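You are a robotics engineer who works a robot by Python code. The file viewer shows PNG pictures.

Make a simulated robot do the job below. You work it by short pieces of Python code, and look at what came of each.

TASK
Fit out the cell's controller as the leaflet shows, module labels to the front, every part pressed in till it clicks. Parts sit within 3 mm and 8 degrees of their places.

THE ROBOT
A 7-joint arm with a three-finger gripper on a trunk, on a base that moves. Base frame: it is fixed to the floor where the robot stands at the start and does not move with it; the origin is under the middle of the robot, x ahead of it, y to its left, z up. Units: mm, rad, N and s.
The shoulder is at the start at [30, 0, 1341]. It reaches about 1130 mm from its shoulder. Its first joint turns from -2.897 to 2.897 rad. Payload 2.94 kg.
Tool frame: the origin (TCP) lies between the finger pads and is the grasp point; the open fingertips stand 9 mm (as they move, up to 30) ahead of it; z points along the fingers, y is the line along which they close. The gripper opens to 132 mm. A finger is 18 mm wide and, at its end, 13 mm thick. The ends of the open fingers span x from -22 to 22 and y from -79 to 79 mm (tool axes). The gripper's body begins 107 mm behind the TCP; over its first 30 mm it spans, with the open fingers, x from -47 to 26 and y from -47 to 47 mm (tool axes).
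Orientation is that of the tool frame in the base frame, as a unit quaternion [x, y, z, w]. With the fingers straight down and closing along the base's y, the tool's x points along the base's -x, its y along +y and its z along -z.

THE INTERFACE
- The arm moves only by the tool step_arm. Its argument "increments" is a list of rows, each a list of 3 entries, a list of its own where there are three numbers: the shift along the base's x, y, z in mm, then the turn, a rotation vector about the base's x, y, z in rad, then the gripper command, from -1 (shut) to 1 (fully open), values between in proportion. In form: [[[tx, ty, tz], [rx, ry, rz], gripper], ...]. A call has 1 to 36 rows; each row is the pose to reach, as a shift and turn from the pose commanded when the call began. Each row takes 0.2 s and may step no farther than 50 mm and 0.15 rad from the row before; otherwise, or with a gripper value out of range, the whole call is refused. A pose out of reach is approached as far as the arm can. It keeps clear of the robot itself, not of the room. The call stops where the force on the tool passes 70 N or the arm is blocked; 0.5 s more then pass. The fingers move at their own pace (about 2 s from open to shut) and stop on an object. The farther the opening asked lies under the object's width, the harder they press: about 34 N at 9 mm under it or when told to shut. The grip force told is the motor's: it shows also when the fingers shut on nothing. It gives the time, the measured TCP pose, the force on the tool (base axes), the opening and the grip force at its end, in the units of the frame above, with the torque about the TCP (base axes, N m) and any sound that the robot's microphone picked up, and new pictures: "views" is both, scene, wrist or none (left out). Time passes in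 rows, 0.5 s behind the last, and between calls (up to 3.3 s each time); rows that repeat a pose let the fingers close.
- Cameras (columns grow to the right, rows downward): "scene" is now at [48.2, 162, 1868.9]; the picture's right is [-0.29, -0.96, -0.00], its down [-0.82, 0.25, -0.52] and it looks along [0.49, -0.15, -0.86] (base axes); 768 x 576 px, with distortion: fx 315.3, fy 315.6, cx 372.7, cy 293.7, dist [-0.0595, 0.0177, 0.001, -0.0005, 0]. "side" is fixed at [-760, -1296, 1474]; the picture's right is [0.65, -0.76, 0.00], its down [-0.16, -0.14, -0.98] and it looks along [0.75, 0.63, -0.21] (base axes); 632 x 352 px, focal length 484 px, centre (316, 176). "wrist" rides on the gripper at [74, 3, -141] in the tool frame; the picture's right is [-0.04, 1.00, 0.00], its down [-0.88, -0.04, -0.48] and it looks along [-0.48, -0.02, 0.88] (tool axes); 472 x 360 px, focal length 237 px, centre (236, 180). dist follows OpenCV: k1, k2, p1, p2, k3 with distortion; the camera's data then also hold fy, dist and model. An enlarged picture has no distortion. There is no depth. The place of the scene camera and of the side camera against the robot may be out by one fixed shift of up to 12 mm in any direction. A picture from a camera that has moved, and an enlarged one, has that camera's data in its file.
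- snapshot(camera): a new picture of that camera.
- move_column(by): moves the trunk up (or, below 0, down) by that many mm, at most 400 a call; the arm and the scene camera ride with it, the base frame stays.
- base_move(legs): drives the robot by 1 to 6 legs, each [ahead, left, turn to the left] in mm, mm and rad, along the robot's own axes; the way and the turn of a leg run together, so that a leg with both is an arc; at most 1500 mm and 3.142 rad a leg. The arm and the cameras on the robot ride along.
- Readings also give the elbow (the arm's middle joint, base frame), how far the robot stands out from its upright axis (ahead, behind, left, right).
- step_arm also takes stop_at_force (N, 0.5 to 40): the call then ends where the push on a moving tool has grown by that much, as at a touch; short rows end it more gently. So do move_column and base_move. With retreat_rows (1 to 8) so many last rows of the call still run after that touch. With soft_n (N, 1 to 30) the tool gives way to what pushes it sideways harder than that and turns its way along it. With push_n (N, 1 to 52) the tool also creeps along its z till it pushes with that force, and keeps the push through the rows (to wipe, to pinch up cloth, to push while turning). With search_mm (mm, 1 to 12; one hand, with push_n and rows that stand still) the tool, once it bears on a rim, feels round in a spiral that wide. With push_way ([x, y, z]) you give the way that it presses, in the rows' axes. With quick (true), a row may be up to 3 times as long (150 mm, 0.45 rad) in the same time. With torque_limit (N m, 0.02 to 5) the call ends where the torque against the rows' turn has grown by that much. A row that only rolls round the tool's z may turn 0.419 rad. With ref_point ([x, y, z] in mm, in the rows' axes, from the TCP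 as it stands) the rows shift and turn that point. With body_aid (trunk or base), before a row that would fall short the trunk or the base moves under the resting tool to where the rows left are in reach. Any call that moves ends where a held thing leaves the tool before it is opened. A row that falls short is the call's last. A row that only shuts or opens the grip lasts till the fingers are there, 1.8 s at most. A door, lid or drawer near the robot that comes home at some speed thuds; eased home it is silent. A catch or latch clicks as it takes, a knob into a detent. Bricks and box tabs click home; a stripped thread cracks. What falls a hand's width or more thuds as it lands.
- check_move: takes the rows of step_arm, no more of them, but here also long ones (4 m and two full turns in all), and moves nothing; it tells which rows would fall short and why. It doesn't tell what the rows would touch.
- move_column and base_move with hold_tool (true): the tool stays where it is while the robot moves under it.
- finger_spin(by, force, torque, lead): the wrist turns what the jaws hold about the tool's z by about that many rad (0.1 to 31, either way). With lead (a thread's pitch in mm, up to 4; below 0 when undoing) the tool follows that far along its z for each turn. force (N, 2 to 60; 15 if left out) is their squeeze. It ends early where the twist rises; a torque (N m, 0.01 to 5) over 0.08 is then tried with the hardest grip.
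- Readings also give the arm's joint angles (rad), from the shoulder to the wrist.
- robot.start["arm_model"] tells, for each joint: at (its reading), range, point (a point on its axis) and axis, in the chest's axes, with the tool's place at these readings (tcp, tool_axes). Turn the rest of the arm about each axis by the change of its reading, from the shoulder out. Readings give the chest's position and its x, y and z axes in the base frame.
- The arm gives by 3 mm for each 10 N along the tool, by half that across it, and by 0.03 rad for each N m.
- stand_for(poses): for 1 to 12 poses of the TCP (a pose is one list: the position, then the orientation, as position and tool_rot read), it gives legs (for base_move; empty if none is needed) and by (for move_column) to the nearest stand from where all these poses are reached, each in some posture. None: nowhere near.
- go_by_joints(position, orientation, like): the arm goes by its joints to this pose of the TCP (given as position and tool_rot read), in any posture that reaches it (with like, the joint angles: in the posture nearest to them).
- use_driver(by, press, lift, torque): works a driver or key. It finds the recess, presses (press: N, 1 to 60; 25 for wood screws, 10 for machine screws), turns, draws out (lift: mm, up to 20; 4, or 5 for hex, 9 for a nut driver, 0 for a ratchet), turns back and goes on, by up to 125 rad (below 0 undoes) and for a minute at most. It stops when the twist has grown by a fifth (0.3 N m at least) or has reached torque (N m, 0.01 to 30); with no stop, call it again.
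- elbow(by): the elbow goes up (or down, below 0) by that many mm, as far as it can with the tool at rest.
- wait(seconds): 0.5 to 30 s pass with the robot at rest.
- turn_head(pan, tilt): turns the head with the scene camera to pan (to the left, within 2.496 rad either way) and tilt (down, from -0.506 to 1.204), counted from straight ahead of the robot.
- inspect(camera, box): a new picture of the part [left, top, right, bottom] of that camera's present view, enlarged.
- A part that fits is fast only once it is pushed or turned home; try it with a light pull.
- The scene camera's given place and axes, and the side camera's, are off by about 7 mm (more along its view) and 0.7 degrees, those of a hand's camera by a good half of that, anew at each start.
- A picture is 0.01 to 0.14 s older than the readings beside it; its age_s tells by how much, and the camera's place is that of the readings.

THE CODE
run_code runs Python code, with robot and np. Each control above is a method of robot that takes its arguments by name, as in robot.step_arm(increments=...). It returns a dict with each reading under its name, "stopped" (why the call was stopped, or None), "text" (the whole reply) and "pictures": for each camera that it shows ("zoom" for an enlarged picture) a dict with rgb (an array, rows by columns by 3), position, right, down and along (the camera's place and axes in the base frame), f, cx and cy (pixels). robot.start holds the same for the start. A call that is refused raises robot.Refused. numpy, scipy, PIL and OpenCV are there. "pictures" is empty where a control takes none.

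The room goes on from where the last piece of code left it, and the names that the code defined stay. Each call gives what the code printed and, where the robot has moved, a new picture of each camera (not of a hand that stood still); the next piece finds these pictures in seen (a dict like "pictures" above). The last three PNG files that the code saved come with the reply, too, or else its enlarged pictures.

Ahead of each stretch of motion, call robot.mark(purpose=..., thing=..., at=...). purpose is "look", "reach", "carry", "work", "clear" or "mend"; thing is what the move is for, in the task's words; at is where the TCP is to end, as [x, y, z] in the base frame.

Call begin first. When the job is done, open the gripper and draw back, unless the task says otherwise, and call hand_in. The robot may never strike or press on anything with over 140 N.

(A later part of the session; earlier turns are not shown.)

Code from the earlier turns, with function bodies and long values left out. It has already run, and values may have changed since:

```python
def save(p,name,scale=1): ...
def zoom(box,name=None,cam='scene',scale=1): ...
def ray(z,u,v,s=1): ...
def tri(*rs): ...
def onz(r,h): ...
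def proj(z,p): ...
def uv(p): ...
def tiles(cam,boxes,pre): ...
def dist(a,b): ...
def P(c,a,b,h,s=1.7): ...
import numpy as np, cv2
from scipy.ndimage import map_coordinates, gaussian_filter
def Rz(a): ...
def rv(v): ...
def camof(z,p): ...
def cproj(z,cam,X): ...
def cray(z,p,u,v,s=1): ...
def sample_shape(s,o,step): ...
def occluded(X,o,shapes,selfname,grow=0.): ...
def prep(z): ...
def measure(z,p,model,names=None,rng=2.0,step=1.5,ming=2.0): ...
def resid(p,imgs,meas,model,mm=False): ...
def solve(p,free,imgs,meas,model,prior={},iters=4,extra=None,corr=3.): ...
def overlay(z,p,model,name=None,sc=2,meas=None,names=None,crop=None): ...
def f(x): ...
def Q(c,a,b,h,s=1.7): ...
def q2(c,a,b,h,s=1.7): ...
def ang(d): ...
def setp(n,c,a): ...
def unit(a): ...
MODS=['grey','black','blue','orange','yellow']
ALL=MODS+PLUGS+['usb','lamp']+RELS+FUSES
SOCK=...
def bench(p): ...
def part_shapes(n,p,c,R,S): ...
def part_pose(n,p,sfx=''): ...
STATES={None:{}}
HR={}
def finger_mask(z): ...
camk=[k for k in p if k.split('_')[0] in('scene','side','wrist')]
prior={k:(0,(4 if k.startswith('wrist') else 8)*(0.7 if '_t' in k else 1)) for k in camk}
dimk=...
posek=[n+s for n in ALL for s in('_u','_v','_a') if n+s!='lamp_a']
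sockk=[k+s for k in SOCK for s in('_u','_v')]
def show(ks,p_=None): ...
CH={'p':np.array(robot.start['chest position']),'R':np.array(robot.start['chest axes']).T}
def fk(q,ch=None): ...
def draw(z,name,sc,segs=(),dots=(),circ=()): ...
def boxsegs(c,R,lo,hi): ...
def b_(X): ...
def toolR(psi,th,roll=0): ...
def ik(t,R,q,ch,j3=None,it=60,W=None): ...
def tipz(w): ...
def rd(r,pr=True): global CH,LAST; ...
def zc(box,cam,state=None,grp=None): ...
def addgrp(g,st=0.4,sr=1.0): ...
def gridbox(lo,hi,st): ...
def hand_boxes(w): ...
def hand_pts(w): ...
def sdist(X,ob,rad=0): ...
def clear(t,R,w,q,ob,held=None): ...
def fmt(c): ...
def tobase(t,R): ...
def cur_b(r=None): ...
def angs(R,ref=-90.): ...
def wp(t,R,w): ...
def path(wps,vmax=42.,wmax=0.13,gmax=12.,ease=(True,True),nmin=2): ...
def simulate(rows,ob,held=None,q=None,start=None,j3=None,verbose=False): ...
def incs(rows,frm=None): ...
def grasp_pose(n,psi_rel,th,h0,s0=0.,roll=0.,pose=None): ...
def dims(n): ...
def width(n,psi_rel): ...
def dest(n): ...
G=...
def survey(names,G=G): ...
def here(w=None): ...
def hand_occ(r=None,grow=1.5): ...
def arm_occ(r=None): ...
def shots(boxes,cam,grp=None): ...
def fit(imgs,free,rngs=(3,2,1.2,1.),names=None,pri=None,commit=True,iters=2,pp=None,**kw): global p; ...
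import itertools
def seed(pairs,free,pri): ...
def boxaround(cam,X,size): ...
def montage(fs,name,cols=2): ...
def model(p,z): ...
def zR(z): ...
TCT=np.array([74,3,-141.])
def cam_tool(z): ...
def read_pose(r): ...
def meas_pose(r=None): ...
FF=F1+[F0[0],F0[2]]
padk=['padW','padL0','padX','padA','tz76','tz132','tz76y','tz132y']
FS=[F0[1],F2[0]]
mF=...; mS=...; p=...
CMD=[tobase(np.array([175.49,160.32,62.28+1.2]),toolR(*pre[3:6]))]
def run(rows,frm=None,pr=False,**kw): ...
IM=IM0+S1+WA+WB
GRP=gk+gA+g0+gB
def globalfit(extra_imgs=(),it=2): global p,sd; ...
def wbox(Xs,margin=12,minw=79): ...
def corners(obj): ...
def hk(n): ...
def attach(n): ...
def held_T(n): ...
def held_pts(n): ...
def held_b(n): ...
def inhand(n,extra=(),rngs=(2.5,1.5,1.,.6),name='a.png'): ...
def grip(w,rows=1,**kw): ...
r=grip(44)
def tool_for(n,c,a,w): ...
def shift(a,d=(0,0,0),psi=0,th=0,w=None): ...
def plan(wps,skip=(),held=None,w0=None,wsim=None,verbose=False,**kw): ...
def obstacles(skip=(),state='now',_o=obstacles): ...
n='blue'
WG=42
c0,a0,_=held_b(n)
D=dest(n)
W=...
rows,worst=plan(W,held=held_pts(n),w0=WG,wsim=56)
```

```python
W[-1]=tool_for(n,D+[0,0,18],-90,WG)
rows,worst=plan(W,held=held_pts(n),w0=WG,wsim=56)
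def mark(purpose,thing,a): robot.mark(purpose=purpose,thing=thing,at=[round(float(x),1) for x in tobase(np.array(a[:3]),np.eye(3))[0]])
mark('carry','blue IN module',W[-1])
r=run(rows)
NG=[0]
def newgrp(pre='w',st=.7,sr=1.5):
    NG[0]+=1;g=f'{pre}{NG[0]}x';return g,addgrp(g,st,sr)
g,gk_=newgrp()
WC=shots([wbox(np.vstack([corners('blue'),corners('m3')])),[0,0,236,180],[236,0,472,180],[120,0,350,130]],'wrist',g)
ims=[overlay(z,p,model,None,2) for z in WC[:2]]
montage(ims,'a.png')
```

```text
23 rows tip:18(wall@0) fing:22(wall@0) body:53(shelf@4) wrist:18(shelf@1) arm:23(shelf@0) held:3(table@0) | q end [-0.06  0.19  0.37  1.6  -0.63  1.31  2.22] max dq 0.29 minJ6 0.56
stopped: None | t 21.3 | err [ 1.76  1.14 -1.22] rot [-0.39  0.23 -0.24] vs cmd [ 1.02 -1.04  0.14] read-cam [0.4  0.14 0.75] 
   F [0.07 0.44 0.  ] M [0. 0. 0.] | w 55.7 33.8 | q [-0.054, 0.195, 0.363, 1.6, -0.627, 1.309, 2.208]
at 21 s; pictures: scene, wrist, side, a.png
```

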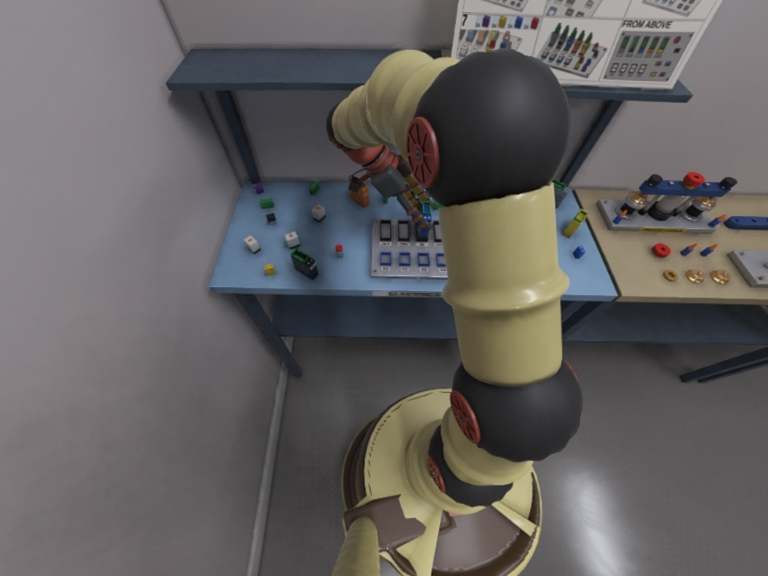

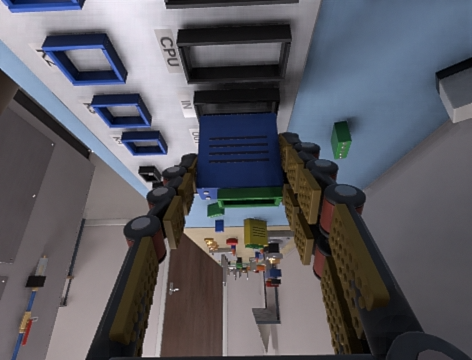

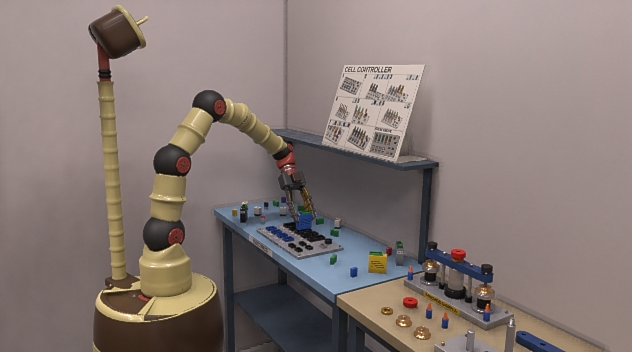

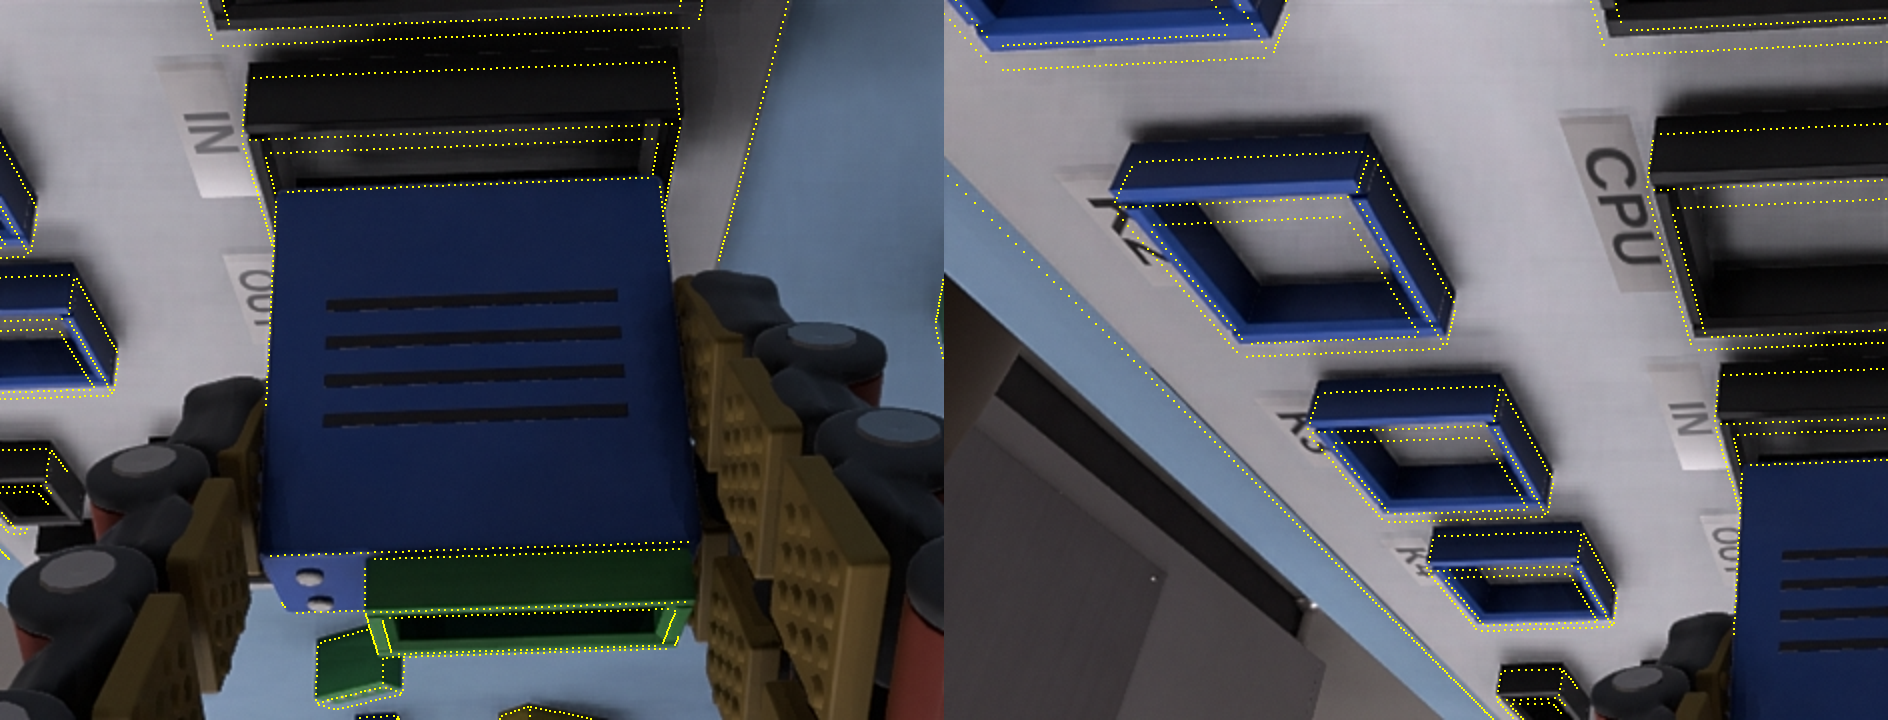

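```python
_model1=model
def tool_c(p,z):
    t,R=z['tool'];g=z.get('tg')
    if g:
        oc=t+R@TCT;dR=rv(np.array([p[f'{g}_r{i}'] for i in range(3)])*1e-3)
        return oc+np.array([p[f'{g}_t{i}'] for i in range(3)])+dR@(t-oc),dR@R
    return t,R
def model(p,z):
    if z.get('tg'):
        t0,R0=z['tool'];t,R=tool_c(p,z);dR=R@R0.T
        z=dict(z,tool=(t,R),occ=[dict(s,c=t+dR@(s['c']-t0),R=dR@s['R']) for s in z.get('occ',[])])
    return _model1(p,z)
def grads(z):
    if 'gx' not in z:
        im=prep(z);z['gx']=np.stack([gaussian_filter(c,1.0,order=(0,1)) for c in im],-1);z['gy']=np.stack([gaussian_filter(c,1.0,order=(1,0)) for c in im],-1)
    return z['gx'],z['gy']
def coarse(imgs,names,rng=4.,st=0.8,Rb=np.eye(3),ax=(1,1,1)):
    """best translation (base axes, via Rb) of the named objects against the pictures"""
    gr=[np.arange(-rng,rng+.01,st) if a else [0.] for a in ax];Dl=np.array(list(itertools.product(*gr)));D_=Dl@Rb.T;sc=np.zeros(len(D_))
    for z in imgs:
        ms=measure(z,p,model,names=names,rng=.3,step=3,ming=-1)
        sh=model(p,z);cam=camof(z,p);gx,gy=grads(z);Hh,Ww=gx.shape[:2]
        for m in ms:
            s=sh[m['k']];X=s['c']+(m['a']*s['h']+m['b'])@s['R'].T
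            x=cproj(z,cam,X[None]+D_[:,None]);i=np.clip(x[...,1].astype(int),0,Hh-1);j=np.clip(x[...,0].astype(int),0,Ww-1)
            g=np.linalg.norm(gx[i,j]*m['n'][None,:,0,None]+gy[i,j]*m['n'][None,:,1,None],axis=2)
            sc+=np.minimum(g,6).sum(1)
    sc=sc/sc.max()-0.002*(Dl**2).sum(1)
    return D_[sc.argmax()]
FIXED=list(SOCK)+['plate']
def static_names(): return FIXED+[k for k in ALL if STATES['now'].get(k,'') not in('_hand',None)]
for z in WC: z['tg']=g
d=coarse(WC,static_names());print(d)
for i in range(3): p[f'{g}_t{i}']-=d[i]
q,sd=fit(WC,gk_,rngs=(1.5,1.,.7),names=static_names(),pri={k:(0,5) for k in gk_});show(gk_)
montage([overlay(z,p,model,None,2) for z in WC[:2]],'a.png')
for z in WC: z['names']=static_names()
IM+=WC;GRP+=gk_
def globalfit(it=2):
    global p,sd
    free=camk+GRP+['Ox','Oy','H','yaw']+dimk+posek+sockk+padk
    ms=[measure(z,p,model,rng=.8 if z['cam']=='wrist' else 1.,names=z.get('names')) for z in IM]
    p,sd=solve(p,free,IM+FF+FS,ms+mF+mS,model,prior,iters=it)
    show(camk[12:]+['Ox','Oy','H','yaw','tz76']);print({g:np.round([p[f'{g}_{a}{i}'] for a in 'tr' for i in range(3)],1).tolist() for g in sorted(set(k.split('_')[0] for k in GRP))})
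globalfit()
```

```text
[ 0.8  0.8 -2.4]
fit n 2646 med 0.173
{'w1x_t0': -0.91, 'w1x_t1': -1.01, 'w1x_t2': 1.12, 'w1x_r0': -0.52, 'w1x_r1': 2.47, 'w1x_r2': 2.85}
{'wrist_t0': -1.55, 'wrist_t1': -2.76, 'wrist_t2': 8.68, 'wrist_r0': 5.32, 'wrist_r1': -4.22, 'wrist_r2': -5.84, 'Ox': 487.26, 'Oy': -152.92, 'H': 860.49, 'yaw': -108.19, 'tz76': 27.91}
{'s1': [-0.4, 0.1, -0.2, -0.0, -0.1, -0.3], 'w0': [0.2, 0.1, -0.2, -0.5, 1.4, -0.9], 'w1x': [-0.3, -0.4, 1.0, -0.5, 1.6, 2.0], 'wA': [-0.4, 0.2, -0.6, 0.5, 0.6, 0.0], 'wB': [0.5, 0.4, -0.4, -0.5, -0.8, -0.7]}
at 21 s; pictures: a.png
```

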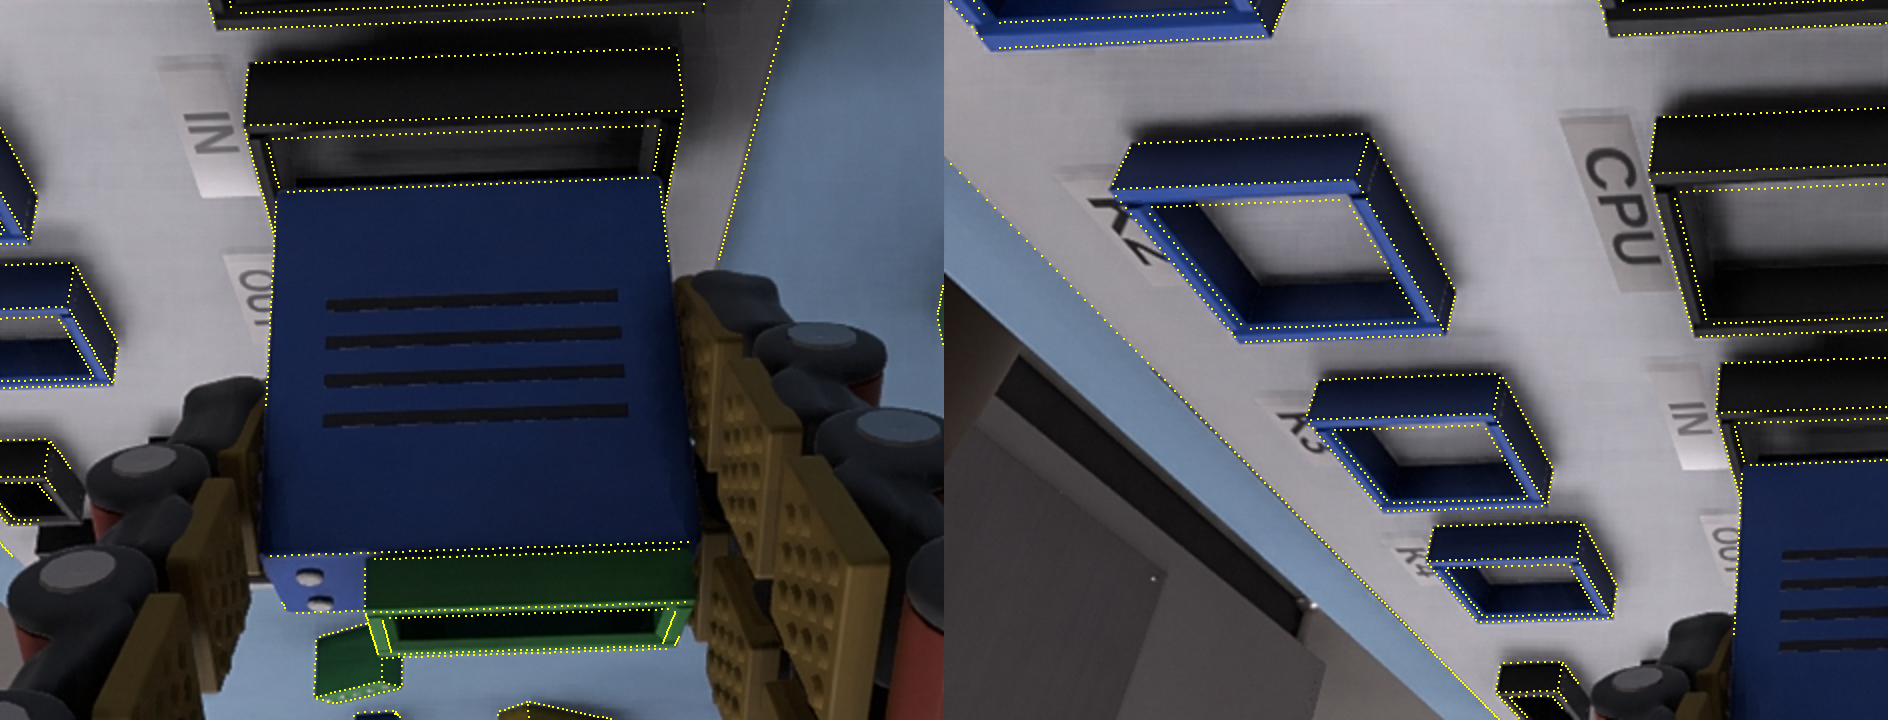

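```python
def camnow(cam):
    z=robot.snapshot(camera=cam)['pictures'][cam];z['cam']=cam;return z
def boxaround(cam,X,size):
    z=camnow(cam);c=camof(z,p);q=(np.asarray(X)-c[0])@c[1];x,y=q[0]/q[2],q[1]/q[2]
    if 'dist' in z:
        k=z['dist'];r2=x*x+y*y;f=1+k[0]*r2+k[1]*r2*r2;x,y=x*f,y*f
    x=z['cx']+z['f']*x;y=z['cy']+z['f']*y;Hh,Ww=z['rgb'].shape[:2];hw=size/2;hh=hw*Hh/Ww
    x=np.clip(x,hw,Ww-hw);y=np.clip(y,hh,Hh-hh)
    return [x-hw,y-hh,x+hw,y+hh]
def crop_ov(z,X,half,sc,names=None,ov=True):
    c=cproj(z,camof(z,p),X);box=[int(c[0]-half),int(c[1]-half*.8),int(c[0]+half),int(c[1]+half*.8)]
    return overlay(z,p,model,None,sc,names=names if ov else [],crop=box)
def true_b(g):
    o,B=bench(p);t,R=tool_c(p,{'tool':meas_pose(),'tg':g});return (t-o)@B,B.T@R
def held_true(n,g):
    t,R=true_b(g);c,Rp=held_T(n);M=R@Rp
    return t+R@c,np.degrees(np.arctan2(M[1,0],M[0,0])),np.degrees(np.arcsin(M[:2,2]))
def outer(n,g,X):
    gs,ks=newgrp('s',.5,1.)
    zs=shots([boxaround('scene',X,128)],'scene',gs)+shots([boxaround('side',X,105)],'side')
    for z in zs: z['tg']=g
    return zs,ks
X=corners('blue').mean(0)
EX,ks=outer('blue',g,X)
print('wrist only',end=' ');q,sd=fit(WC,gk_+hk(n),rngs=(1.,.7),names=static_names()+[n],pri={k:(p[k],1.) for k in hk(n)});print(held_true(n,g),dest(n))
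q,sd=fit(WC+EX,gk_+ks+hk(n),rngs=(1.5,1.,.7),names=static_names()+[n],pri={k:(p[k],1.) for k in hk(n)});print(held_true(n,g),dest(n));show(gk_+ks+hk(n))
montage([crop_ov(EX[0],X,110,4),crop_ov(EX[1],X,110,4)],'a.png')
```

```text
wrist only fit n 2978 med 0.123
(array([-35.53,  45.5 ,  29.85]), np.float64(-90.16126120574266), array([0.47, 0.38])) [-37.9   45.06  12.  ]
fit n 6671 med 0.142
(array([-35.63,  45.53,  30.  ]), np.float64(-90.20607225130591), array([0.22, 0.39])) [-37.9   45.06  12.  ]
{'w1x_t0': -0.27, 'w1x_t1': -0.35, 'w1x_t2': 0.95, 'w1x_r0': -0.67, 'w1x_r1': 1.48, 'w1x_r2': 1.94, 's2x_t0': -0.24, 's2x_t1': 0.09, 's2x_t2': -0.07, 's2x_r0': 0.32, 's2x_r1': 0.33, 's2x_r2': -0.31, 'blue_hx': 25.06, 'blue_hy': -0.16, 'blue_hz': 49.57, 'blue_hrx': -0.02, 'blue_hry': 0.37, 'blue_hrz': -0.14}
at 21 s; pictures: a.png
```

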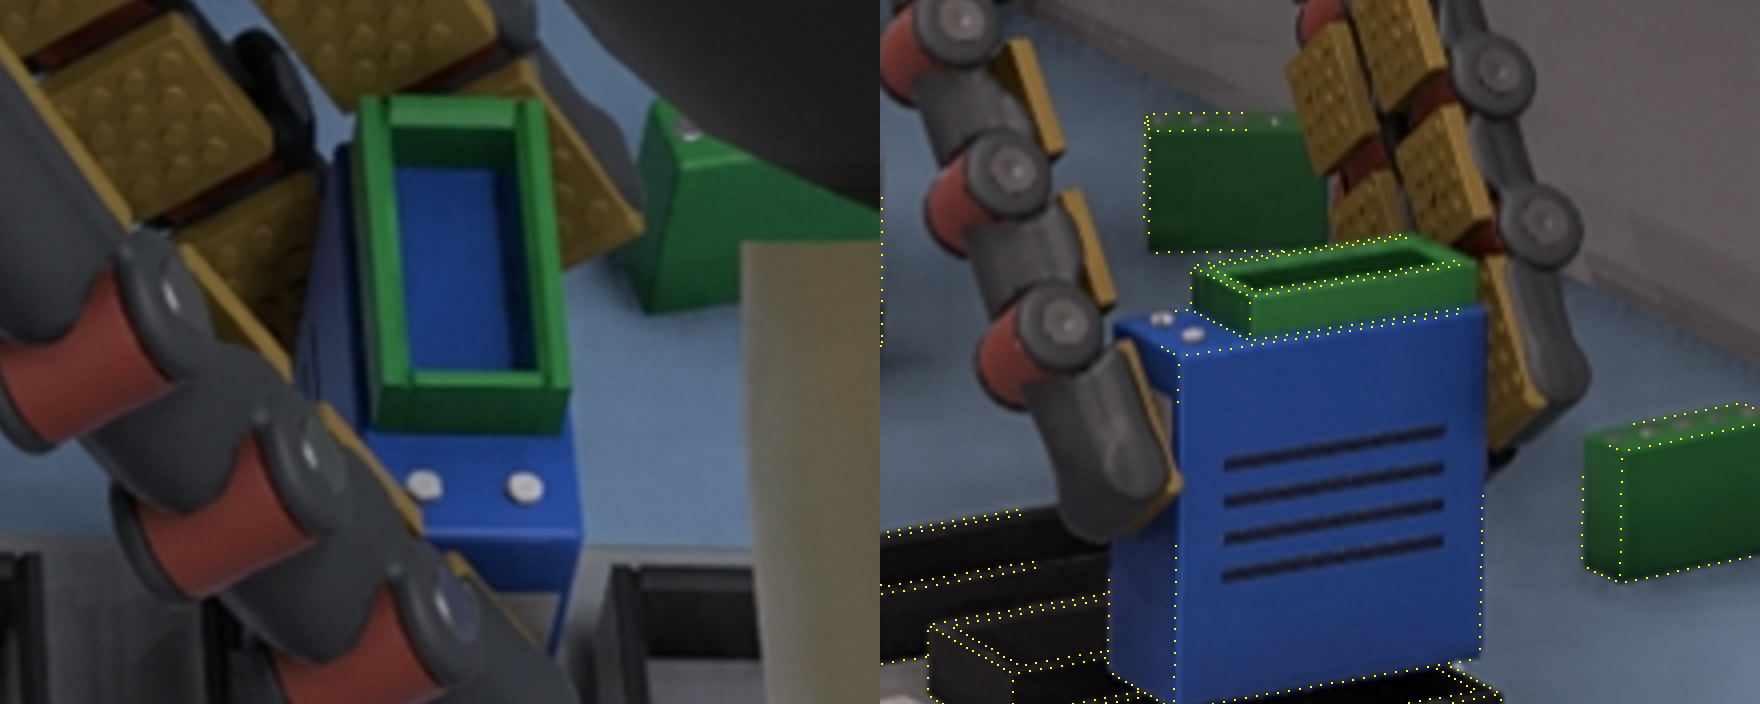

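```python
def true_base(g): return tool_c(p,{'tool':meas_pose(),'tg':g})
def nudge(n,g,c,a,w,nrows=2,**kw):
    tgt=tool_for(n,c,a,w);t,R=true_b(g);a0=wp(t,R,w);tgt[3]=a0[3]+(tgt[3]-a0[3]+180)%360-180
    s=(1-np.cos(np.pi*np.arange(1,nrows+1)/nrows))/2
    return run(a0+(tgt-a0)*s[:,None],frm=true_base(g),**kw)
def locate(n,tgt,ext=True,pic=True,hs=.7,crs=True):
    g,gks=newgrp()
    zs=shots([wbox(np.vstack([corners(n),corners(tgt)])),[0,0,260,198],[212,0,472,198]],'wrist',g)
    for z in zs: z['tg']=g
    st=static_names()
    if crs:
        d=coarse(zs,st,rng=3.2)
        for i in range(3): p[f'{g}_t{i}']-=d[i]
    X=corners(n).mean(0);ks=[]
    q,_=fit(zs,gks,rngs=(1.5,1.),names=st,pri={k:(0,2 if '_t' in k else 3) for k in gks})
    ex=[]
    if ext: ex,ks=outer(n,g,X)
    old=np.array([p[k] for k in hk(n)])
    q,sd=fit(zs+ex,gks+ks+hk(n),rngs=(1.5,1.,.7),names=st+[n],pri={**{k:(p[k],hs) for k in hk(n)},**{k:(0,2 if '_t' in k else 3) for k in gks}})
    c,a,tl=held_true(n,g);print('grp',np.array([p[k] for k in gks]),'slip',np.array([p[k] for k in hk(n)])-old,'\n  part-dest',c-dest(n),'yaw',round(a,2),'tilt',tl)
    if pic: montage([overlay(zs[0],p,model,None,1.7)]+([crop_ov(ex[1],X,110,3.4)] if ext else []),'a.png')
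    global LZ;LZ=(zs,ex,gks,ks)
    return g
r=nudge(n,g,dest(n)+[0,0,13.5],-90,WG)
g=locate(n,'m3')
```

```text
stopped: None | t 22.1 | err [ 0.38  0.41 -1.05] rot [ 0.07  0.11 -0.18] vs cmd [ 1.9  -0.57  0.2 ] read-cam [-1.27 -0.09  0.23] 
   F [-0.32 -0.95 -1.1 ] M [0.02 0.01 0.02] | w 55.7 34.2 | q [-0.061, 0.192, 0.37, 1.607, -0.63, 1.299, 2.225] 
fit n 2109 med 0.181
fit n 6015 med 0.142
grp [-0.8   0.34  1.4   0.21  0.57 -0.34] slip [-0.25  0.03  0.12 -0.06 -0.19 -0.07] 
  part-dest [ 0.47 -0.51 13.89] yaw -90.11 tilt [-0.08 -0.04]
at 22 s; pictures: scene, wrist, side, a.png
```

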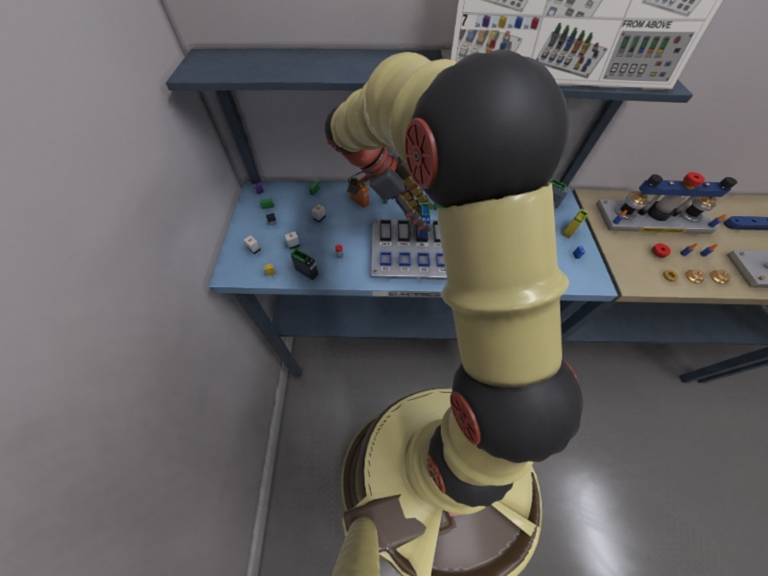

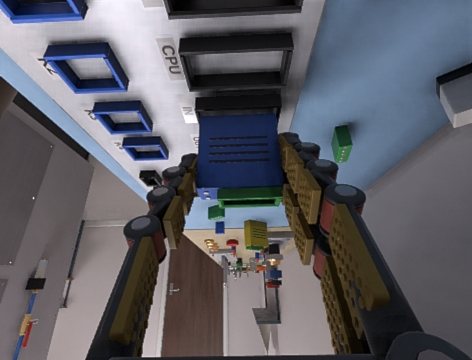

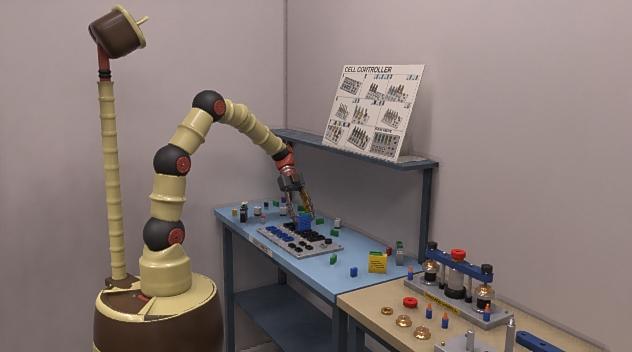

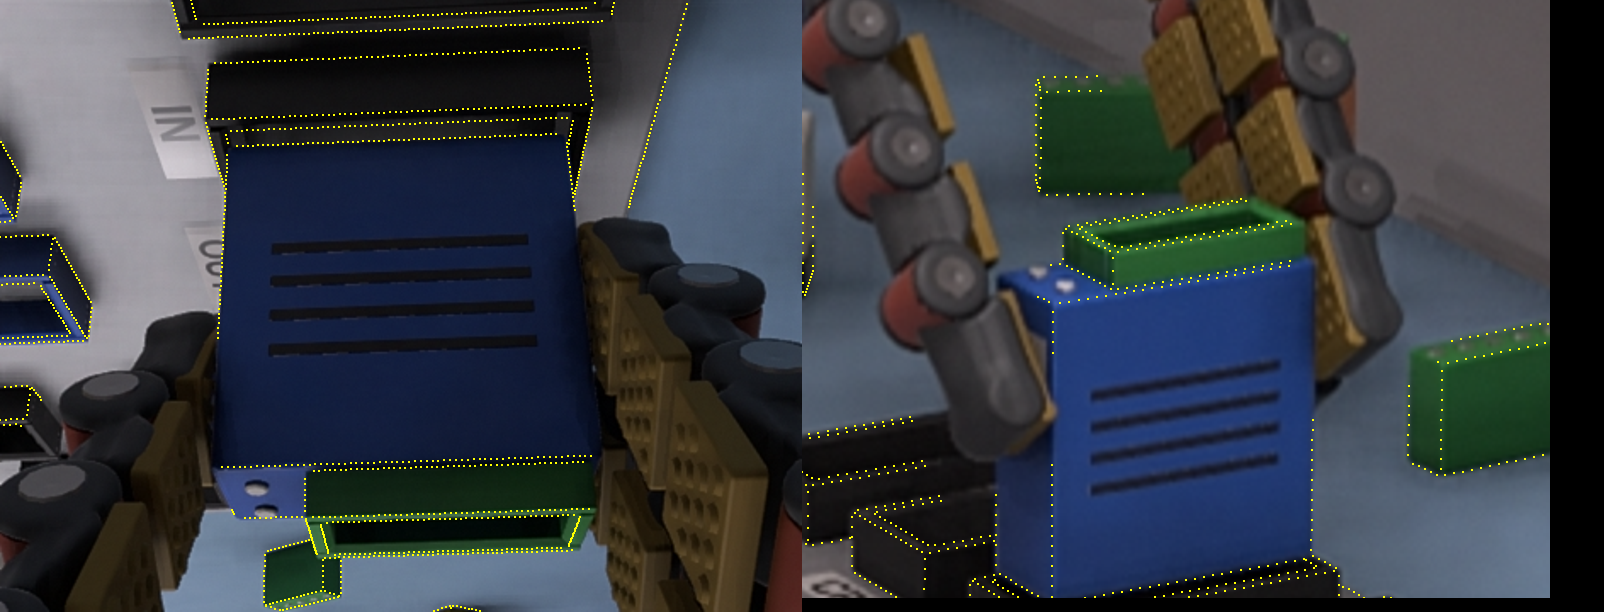

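```python
def descend(n,g,a,w,z_end,step=2.5,**kw):
    t,R=true_b(g);c,_,_=held_true(n,g);D=dest(n);h=c[2]-D[2]
    k=max(1,int(np.ceil((h-z_end)/step)))
    rows=np.array([tool_for(n,D+[0,0,h+(z_end-h)*(i+1)/k],a,w) for i in range(k)])
    return run(rows,frm=true_base(g),**kw)
mark('work','press the blue IN module home',tool_for(n,dest(n),-90,WG))
r=descend(n,g,-90,WG,-3,stop_at_force=8,pr=True)
g=locate(n,'m3')
```

```text
stopped: stopped in row 7: the force on the tool changed by as much as was asked; the commanded pose now lies on the row's line, as far along as the tool got | t 23.9 | err [-0.36 -0.14  7.07] rot [ 0.14 -0.08 -0.19] vs cmd [0. 0. 0.] read-cam [-0.38  0.6  -0.27] 
   F [ 0.89  0.82 -2.9 ] M [-0.04 -0.   -0.04] | w 55.7 34.3 | q [-0.061, 0.199, 0.379, 1.609, -0.634, 1.286, 2.238] {'stopped in row 7': "the force on the tool changed by as much as was asked; the commanded pose now lies on the row's line, as far along as the tool got"}
time_s: 23.9
position: [545.8, -120.3, 930.8]
tool_rot: [0.766, 0.556, -0.26, 0.191]
wrist_force: [0.5, -1.1, -2.9]
moment: [0.01, 0.04, -0.04]
gripper_width: 55.7
grasp_force: 34.3
joint angles: [-0.061, 0.199, 0.379, 1.609, -0.634, 1.286, 2.238]
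elbow: [230.3, 13.8, 1354.3]
joints allow a turn about the tool's z of: [0.698, -5.236]
trunk travel left (down, up): [-32.0, 508.0]
robot x, y, heading: [1.2, -0.9, 0.005]
stands out: [656.0, 270.0, 275.0, 270.0]
chest position: [3.5, 0.7, 967.7]
chest axes: [[1.0, 0.0, -0.0047], [0.0, 1.0, -0.0007], [0.0047, 0.0007, 1.0]]
head pan, tilt: [-0.298, 1.025]
stopped in row 7: the force on the tool changed by as much as was asked; the commanded pose now lies on the row's line, as far along as the tool got
fit n 1814 med 0.164
fit n 5860 med 0.148
grp [ 0.07 -0.    0.44 -0.35  1.77  1.35] slip [ 0.11  0.08 -0.14 -0.1   0.03 -0.07] 
  part-dest [-0.36  0.13  4.71] yaw -90.0 tilt [-0.1  -0.09]
at 24 s; pictures: scene, wrist, side, a.png
```

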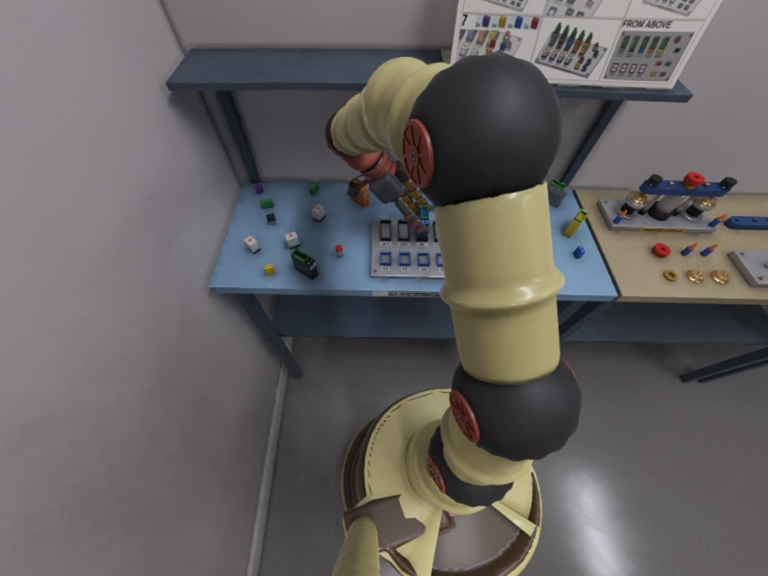

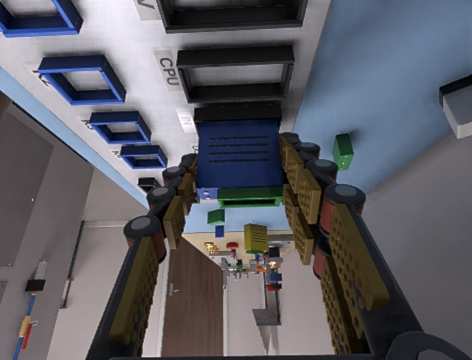

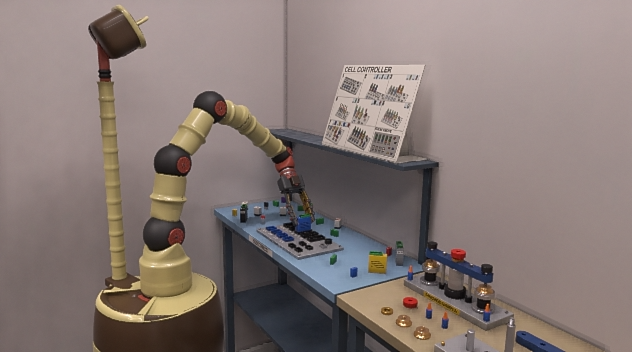

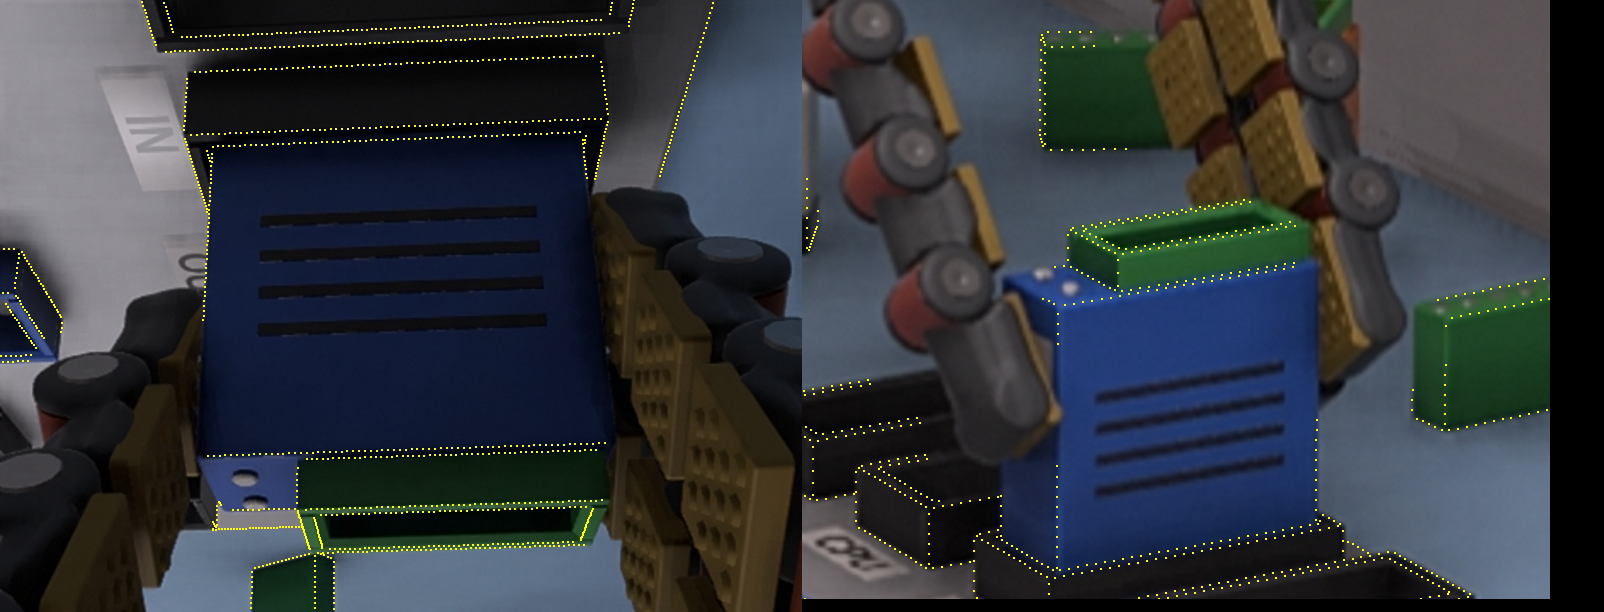

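```python
r=descend(n,g,-90,WG,-9,step=1.5,stop_at_force=28,pr=True)
g=locate(n,'m3')
```

```text
stopped: None | t 26.2 | err [-0.33  0.93  7.18] rot [ 0.11 -0.27  0.01] vs cmd [-0.29  1.09  7.74] read-cam [-0.6   0.37  1.08] 
   F [ 0.56 -1.08 18.3 ] M [-0.32 -0.19  0.  ] | w 55.7 34.1 | q [-0.063, 0.208, 0.386, 1.606, -0.639, 1.281, 2.244] {'heard': 'snap'}
time_s: 26.2
position: [546.6, -120.5, 926.2]
tool_rot: [0.766, 0.555, -0.261, 0.192]
wrist_force: [-1.2, -0.2, 18.3]
moment: [-0.08, 0.36, 0.0]
gripper_width: 55.7
grasp_force: 34.1
joint angles: [-0.063, 0.208, 0.386, 1.606, -0.639, 1.281, 2.244]
elbow: [236.1, 11.5, 1352.6]
joints allow a turn about the tool's z of: [0.698, -5.236]
trunk travel left (down, up): [-32.0, 508.0]
robot x, y, heading: [1.2, -0.9, 0.005]
stands out: [656.0, 270.0, 276.0, 270.0]
chest position: [3.3, 1.7, 967.4]
chest axes: [[1.0, 0.0, -0.0027], [0.0, 1.0, -0.0011], [0.0027, 0.0011, 1.0]]
head pan, tilt: [-0.298, 1.025]
heard: snap
fit n 1760 med 0.164
fit n 5781 med 0.15
grp [-1.11  0.72  1.79 -1.51 -1.76  0.94] slip [ 0.04 -0.05 -0.02 -0.01  0.05 -0.07] 
  part-dest [-0.35  0.1   0.15] yaw -89.87 tilt [-0.27 -0.19]
at 26 s; pictures: scene, wrist, side, a.png
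```

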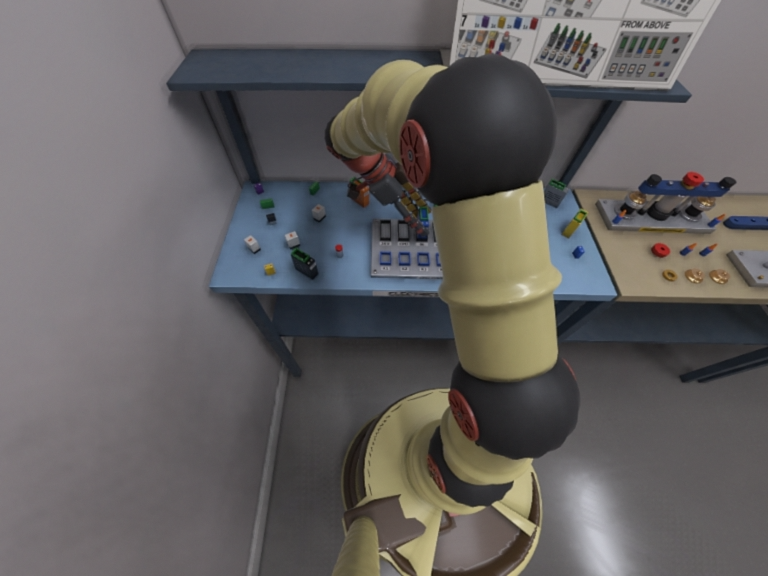

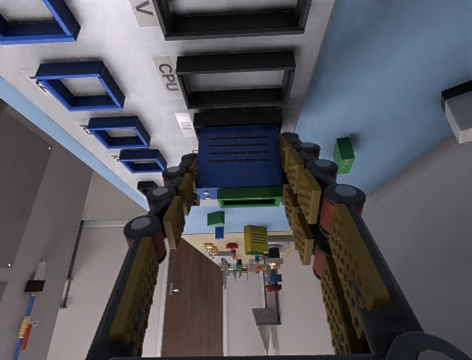

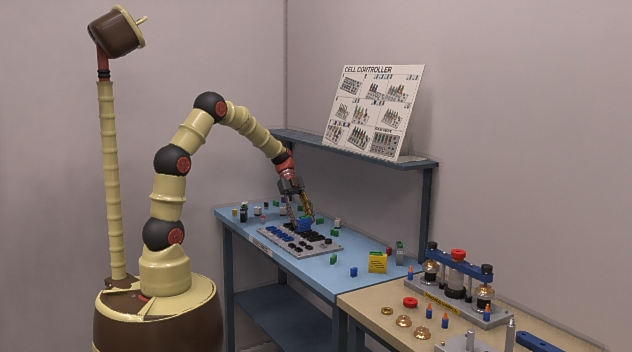

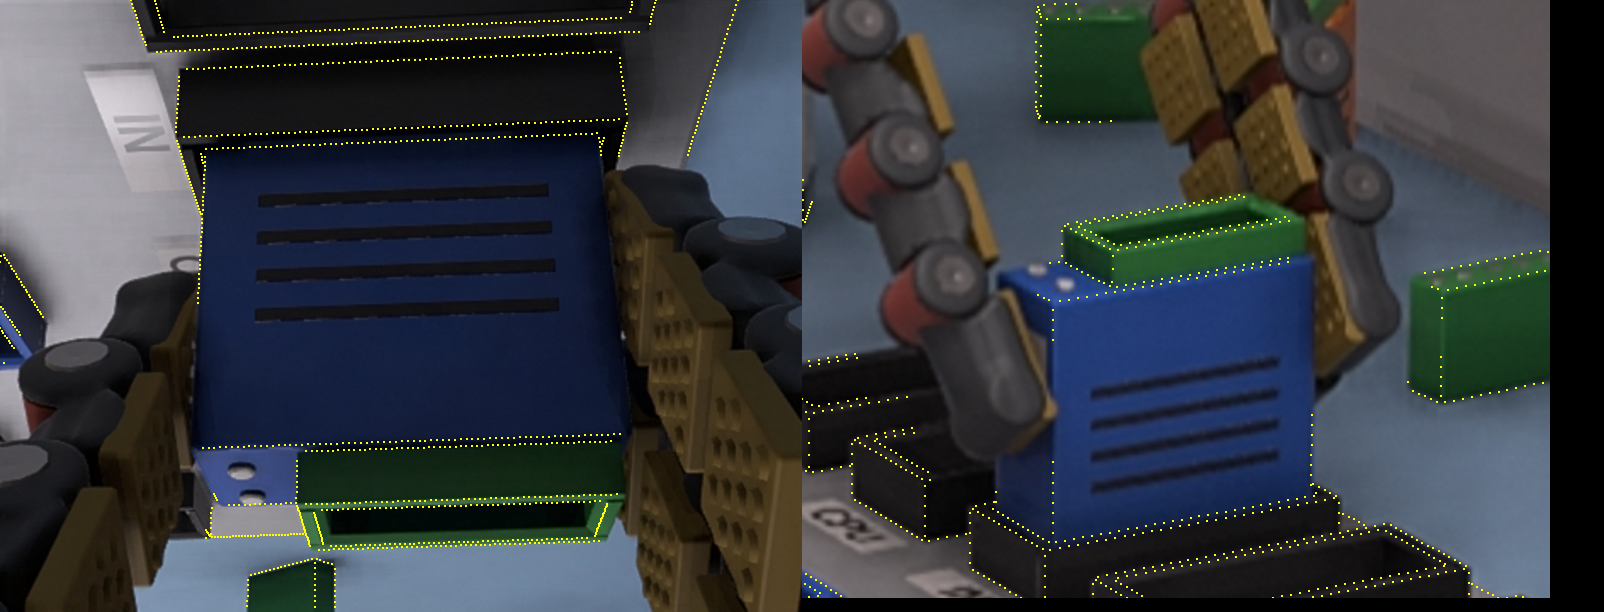

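```python
def up(dz,w,nrows=3,**kw):
    s=(1-np.cos(np.pi*np.arange(1,nrows+1)/nrows))/2
    I=[[[0,0,float(dz*x)],[0,0,0],float(np.clip(w/66-1,-1,1))] for x in s]
    z0=LAST['position'][2]
    r=rd(robot.step_arm(increments=I,**kw),False);B=bench(p)[1];CMD.append((CMD[-1][0]+[0,0,dz],CMD[-1][1]))
    print('up',dz,r['stopped'],'t',r['time_s'],'moved',round(r['position'][2]-z0,1),'F',B.T@r['wrist_force'],'M',B.T@r['moment'],'w',r['gripper_width'],r['grasp_force'],r.get('heard',''));return r
mark('work','light pull on the blue IN module',here())
r=up(11,WG)
g=locate(n,'m3',pic=False)
def detach(n,g):
    c,a,tl=held_true(n,g);p.update({n+'F_u':c[0],n+'F_v':c[1],n+'F_z':c[2],n+'F_a':a,n+'F_p':0.,n+'F_q':0.});STATES['now'][n]='F'
def approach_opts(n,wopen,opts=((45,10),(35,20),(25,30),(15,35),(0,40))):
    t,R=grasp_pose(n,*G[n][:4],*(G[n][5:6]));d=np.r_[unit(angs(R)[0]),0]*(1 if G[n][1]>=0 else -1);ob=obstacles()
    tb,Rb=tobase(t,R);j1=-np.arctan2(tb[1],tb[0]-30);psi=angs(R)[0]
    q,e=ik(tb,Rb,[j1,0.2,0.35,1.6,0,0.9,-np.radians(psi+90)+0.3-j1],CH,0.35)
    for a,b in opts:
        pre=wp(t+d*a+[0,0,b],R,wopen);print(a,b,fmt(simulate(np.linspace(pre,wp(t,R,wopen),7),ob,q=q)[0]))
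    return t,R,d
G['grey']=(-90,32,33,-5,-90)
t,R,d=approach_opts('grey',68)
```

```text
up 11 None t 27.1 moved 0.1 F [-0.7  -0.44 -7.4 ] M [-0.    0.04  0.03] w 55.7 33.7 
fit n 1791 med 0.165
fit n 5820 med 0.148
grp [-1.25 -0.94  0.18 -0.26 -0.   -1.1 ] slip [ 0.04  0.01 -0.07 -0.    0.04 -0.01] 
  part-dest [-0.46  0.09  0.12] yaw -89.88 tilt [0.19 0.02]
45 10 tip:3(fred@4) fing:6(grey@6) wrist:18(shelf@6) arm:33(shelf@6)
35 20 tip:4(fred@4) fing:6(grey@6) wrist:18(shelf@6) arm:33(shelf@6)
25 30 tip:6(grey@6) fing:6(grey@6) wrist:17(shelf@4) arm:33(shelf@6)
15 35 tip:6(grey@5) fing:6(grey@6) wrist:12(shelf@2) arm:33(shelf@6)
0 40 tip:6(grey@3) fing:6(grey@6) body:59(shelf@0) wrist:0(shelf@0) arm:29(shelf@3)
at 27 s; pictures: scene, wrist, side, 135_zoom.png, 137_zoom.png, 139_zoom.png
```

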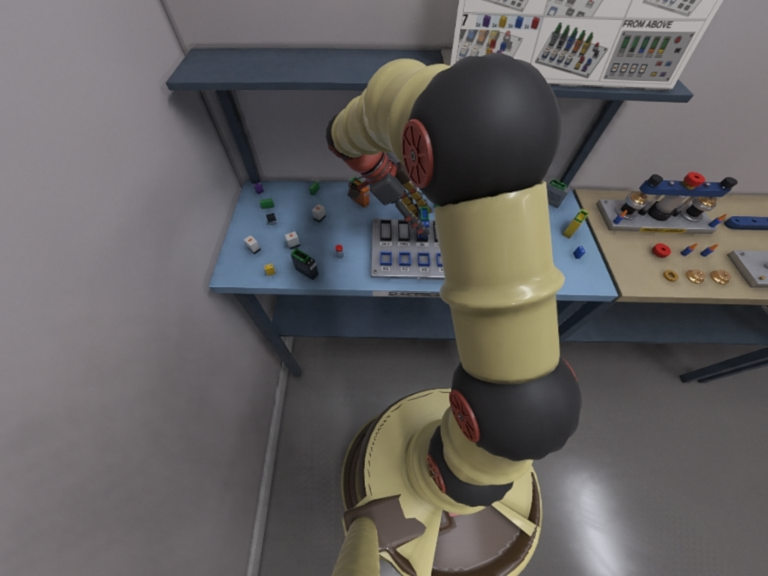

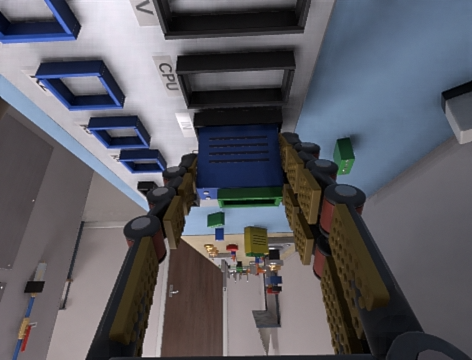

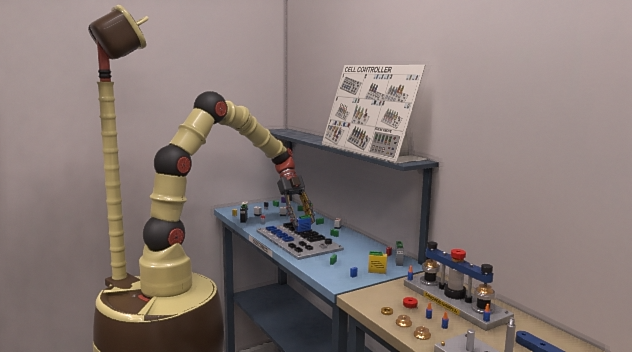

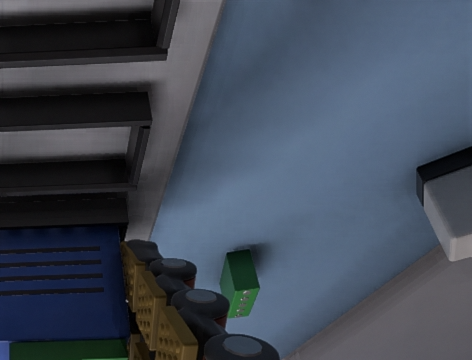

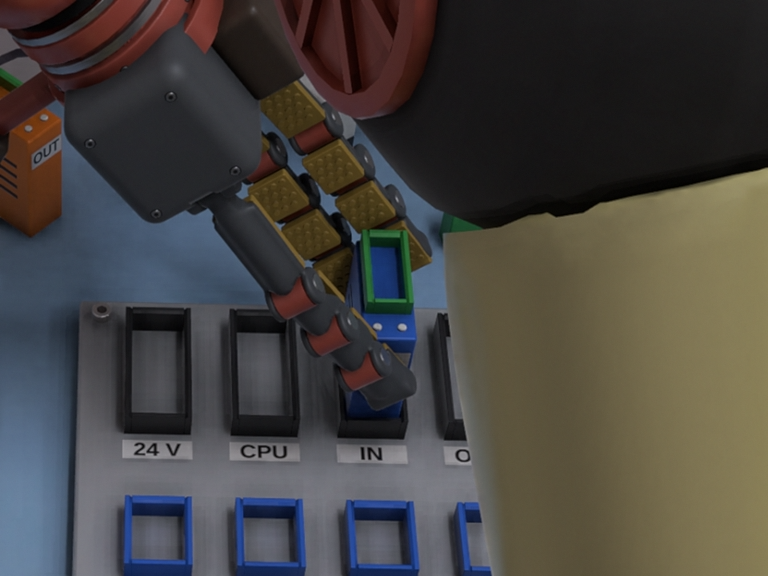

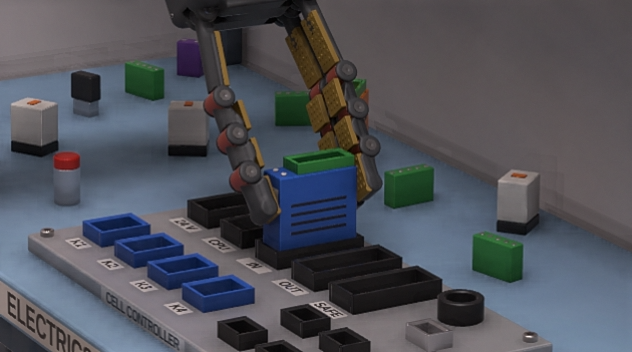

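```python
detach(n,g)
KZ=2.3
def cmd_est(g=None):
    t,R=true_base(g) if g else meas_pose();F=np.array(LAST['wrist_force'])
    return t+np.array([0,0,-F[2]/KZ if abs(F[2])>2 else 0]),R
def leave_and_go(wrel,wps,g=None,go=True,minc=3,purpose=None,**kw):
    rows,worst=plan(wps,w0=wrel,**kw)
    a0=here(wrel)
    if not go: return rows
    assert min(v[0] for v in worst.values())>minc,worst
    return rows
a0=here(68);Rn=toolR(*a0[3:6]);pre=wp(t+d*25+[0,0,32],R,68)
W=[shift(a0,-Rn[:,2]*50+[0,0,8]),np.r_[0,35,150,-168,30,0,68],np.r_[220,70,135,-138,29,0,68],pre]
rows,worst=plan(W,w0=68)
print(fmt(simulate(rows[3:-2],obstacles())[0]))
```

```text
15 rows tip:5(blue@0) fing:5(blue@0) body:39(shelf@3) wrist:21(shelf@2) arm:47(shelf@1) | q end [ 0.77  0.25  0.29  1.57 -0.19  0.49  0.33] max dq 0.21 minJ6 0.49
tip:31(blue_h@0) fing:36(yellow_h@9) body:39(shelf@0) wrist:38(shelf@9)
at 27 s; pictures: none, as the robot has not moved
```

```python
def release(w,g,thing,a_end):
    mark('clear',thing,a_end);return grip(w)
def go(rows,g=None,**kw): return run(rows,frm=cmd_est(g),**kw)
def regist(n,pic=True):
    """register the hand against the loose part n and its neighbours"""
    g,gks=newgrp()
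    zs=shots([wbox(corners(n),margin=16),[0,0,260,198],[212,0,472,198]],'wrist',g)
    for z in zs: z['tg']=g
    d=coarse(zs[:1],[n],rng=3.2)
    for i in range(3): p[f'{g}_t{i}']-=d[i]
    q,sd=fit(zs[:1],gks,rngs=(1.5,1.,.7),names=[n],pri={k:(0,2 if '_t' in k else 1.5) for k in gks})
    print('grp',np.array([p[k] for k in gks]))
    if pic: overlay(zs[0],p,model,'a.png',1.5)
    global LZ;LZ=(zs,[],gks,[])
    return g
def final_approach(n,g,wopen,wgrip,vmax=16,extra=1,check=1.5):
    t,R=grasp_pose(n,*G[n][:4],*(G[n][5:6]));t0,R0=true_b(g);a0=wp(t0,R0,wopen);a1=wp(t,R,wopen);a1[3]=a0[3]+(a1[3]-a0[3]+180)%360-180
    rows=path([a0,a1],vmax=vmax);worst,_=simulate(rows,obstacles(),start=a0);print('final',len(rows),fmt(worst))
    assert min(v[0] for v in worst.values())>check
    rows=np.vstack([rows,[rows[-1]]*0+[np.r_[rows[-1][:6],wgrip]]*(1+extra)])
    r=run(rows,frm=true_base(g))
    attach(n);d=coarse(shots([wbox(corners(n))],'wrist'),[n],rng=3.2);Rt=meas_pose()[1]
    for k,x in zip(hk(n),Rt.T@d): p[k]+=x
    return inhand(n,rngs=(1.5,1.,.6))
release(68,g,'blue IN module',W[0])
rows,worst=plan(W,w0=68);assert min(v[0] for v in worst.values())>3
n='grey';mark('reach','grey 24 V module',wp(t,R,68))
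r=go(rows)
g=regist(n)
```

```text
grip None 28.8 w 68.2 0.1 F [-0.25  0.44 -0.1 ] M [ 0.02  0.01 -0.02] 
15 rows tip:5(blue@1) fing:5(blue@0) body:39(shelf@3) wrist:21(shelf@2) arm:48(shelf@1) | q end [ 0.76  0.25  0.29  1.57 -0.19  0.49  0.33] max dq 0.21 minJ6 0.49
stopped: None | t 32.8 | err [-0.05  0.86  1.2 ] rot [0.35 0.04 0.17] vs cmd [-1.58  1.82 -0.69] read-cam [ 0.08 -1.84  0.25] 
   F [-0.98  0.73 -0.4 ] M [-0.    0.01  0.  ] | w 68.2 0.0 | q [0.757, 0.215, 0.319, 1.573, -0.202, 0.483, 0.335] 
fit n 322 med 0.094
grp [-0.87 -0.61  0.8   0.14  0.47 -0.11]
at 33 s; pictures: scene, wrist, side, a.png
```

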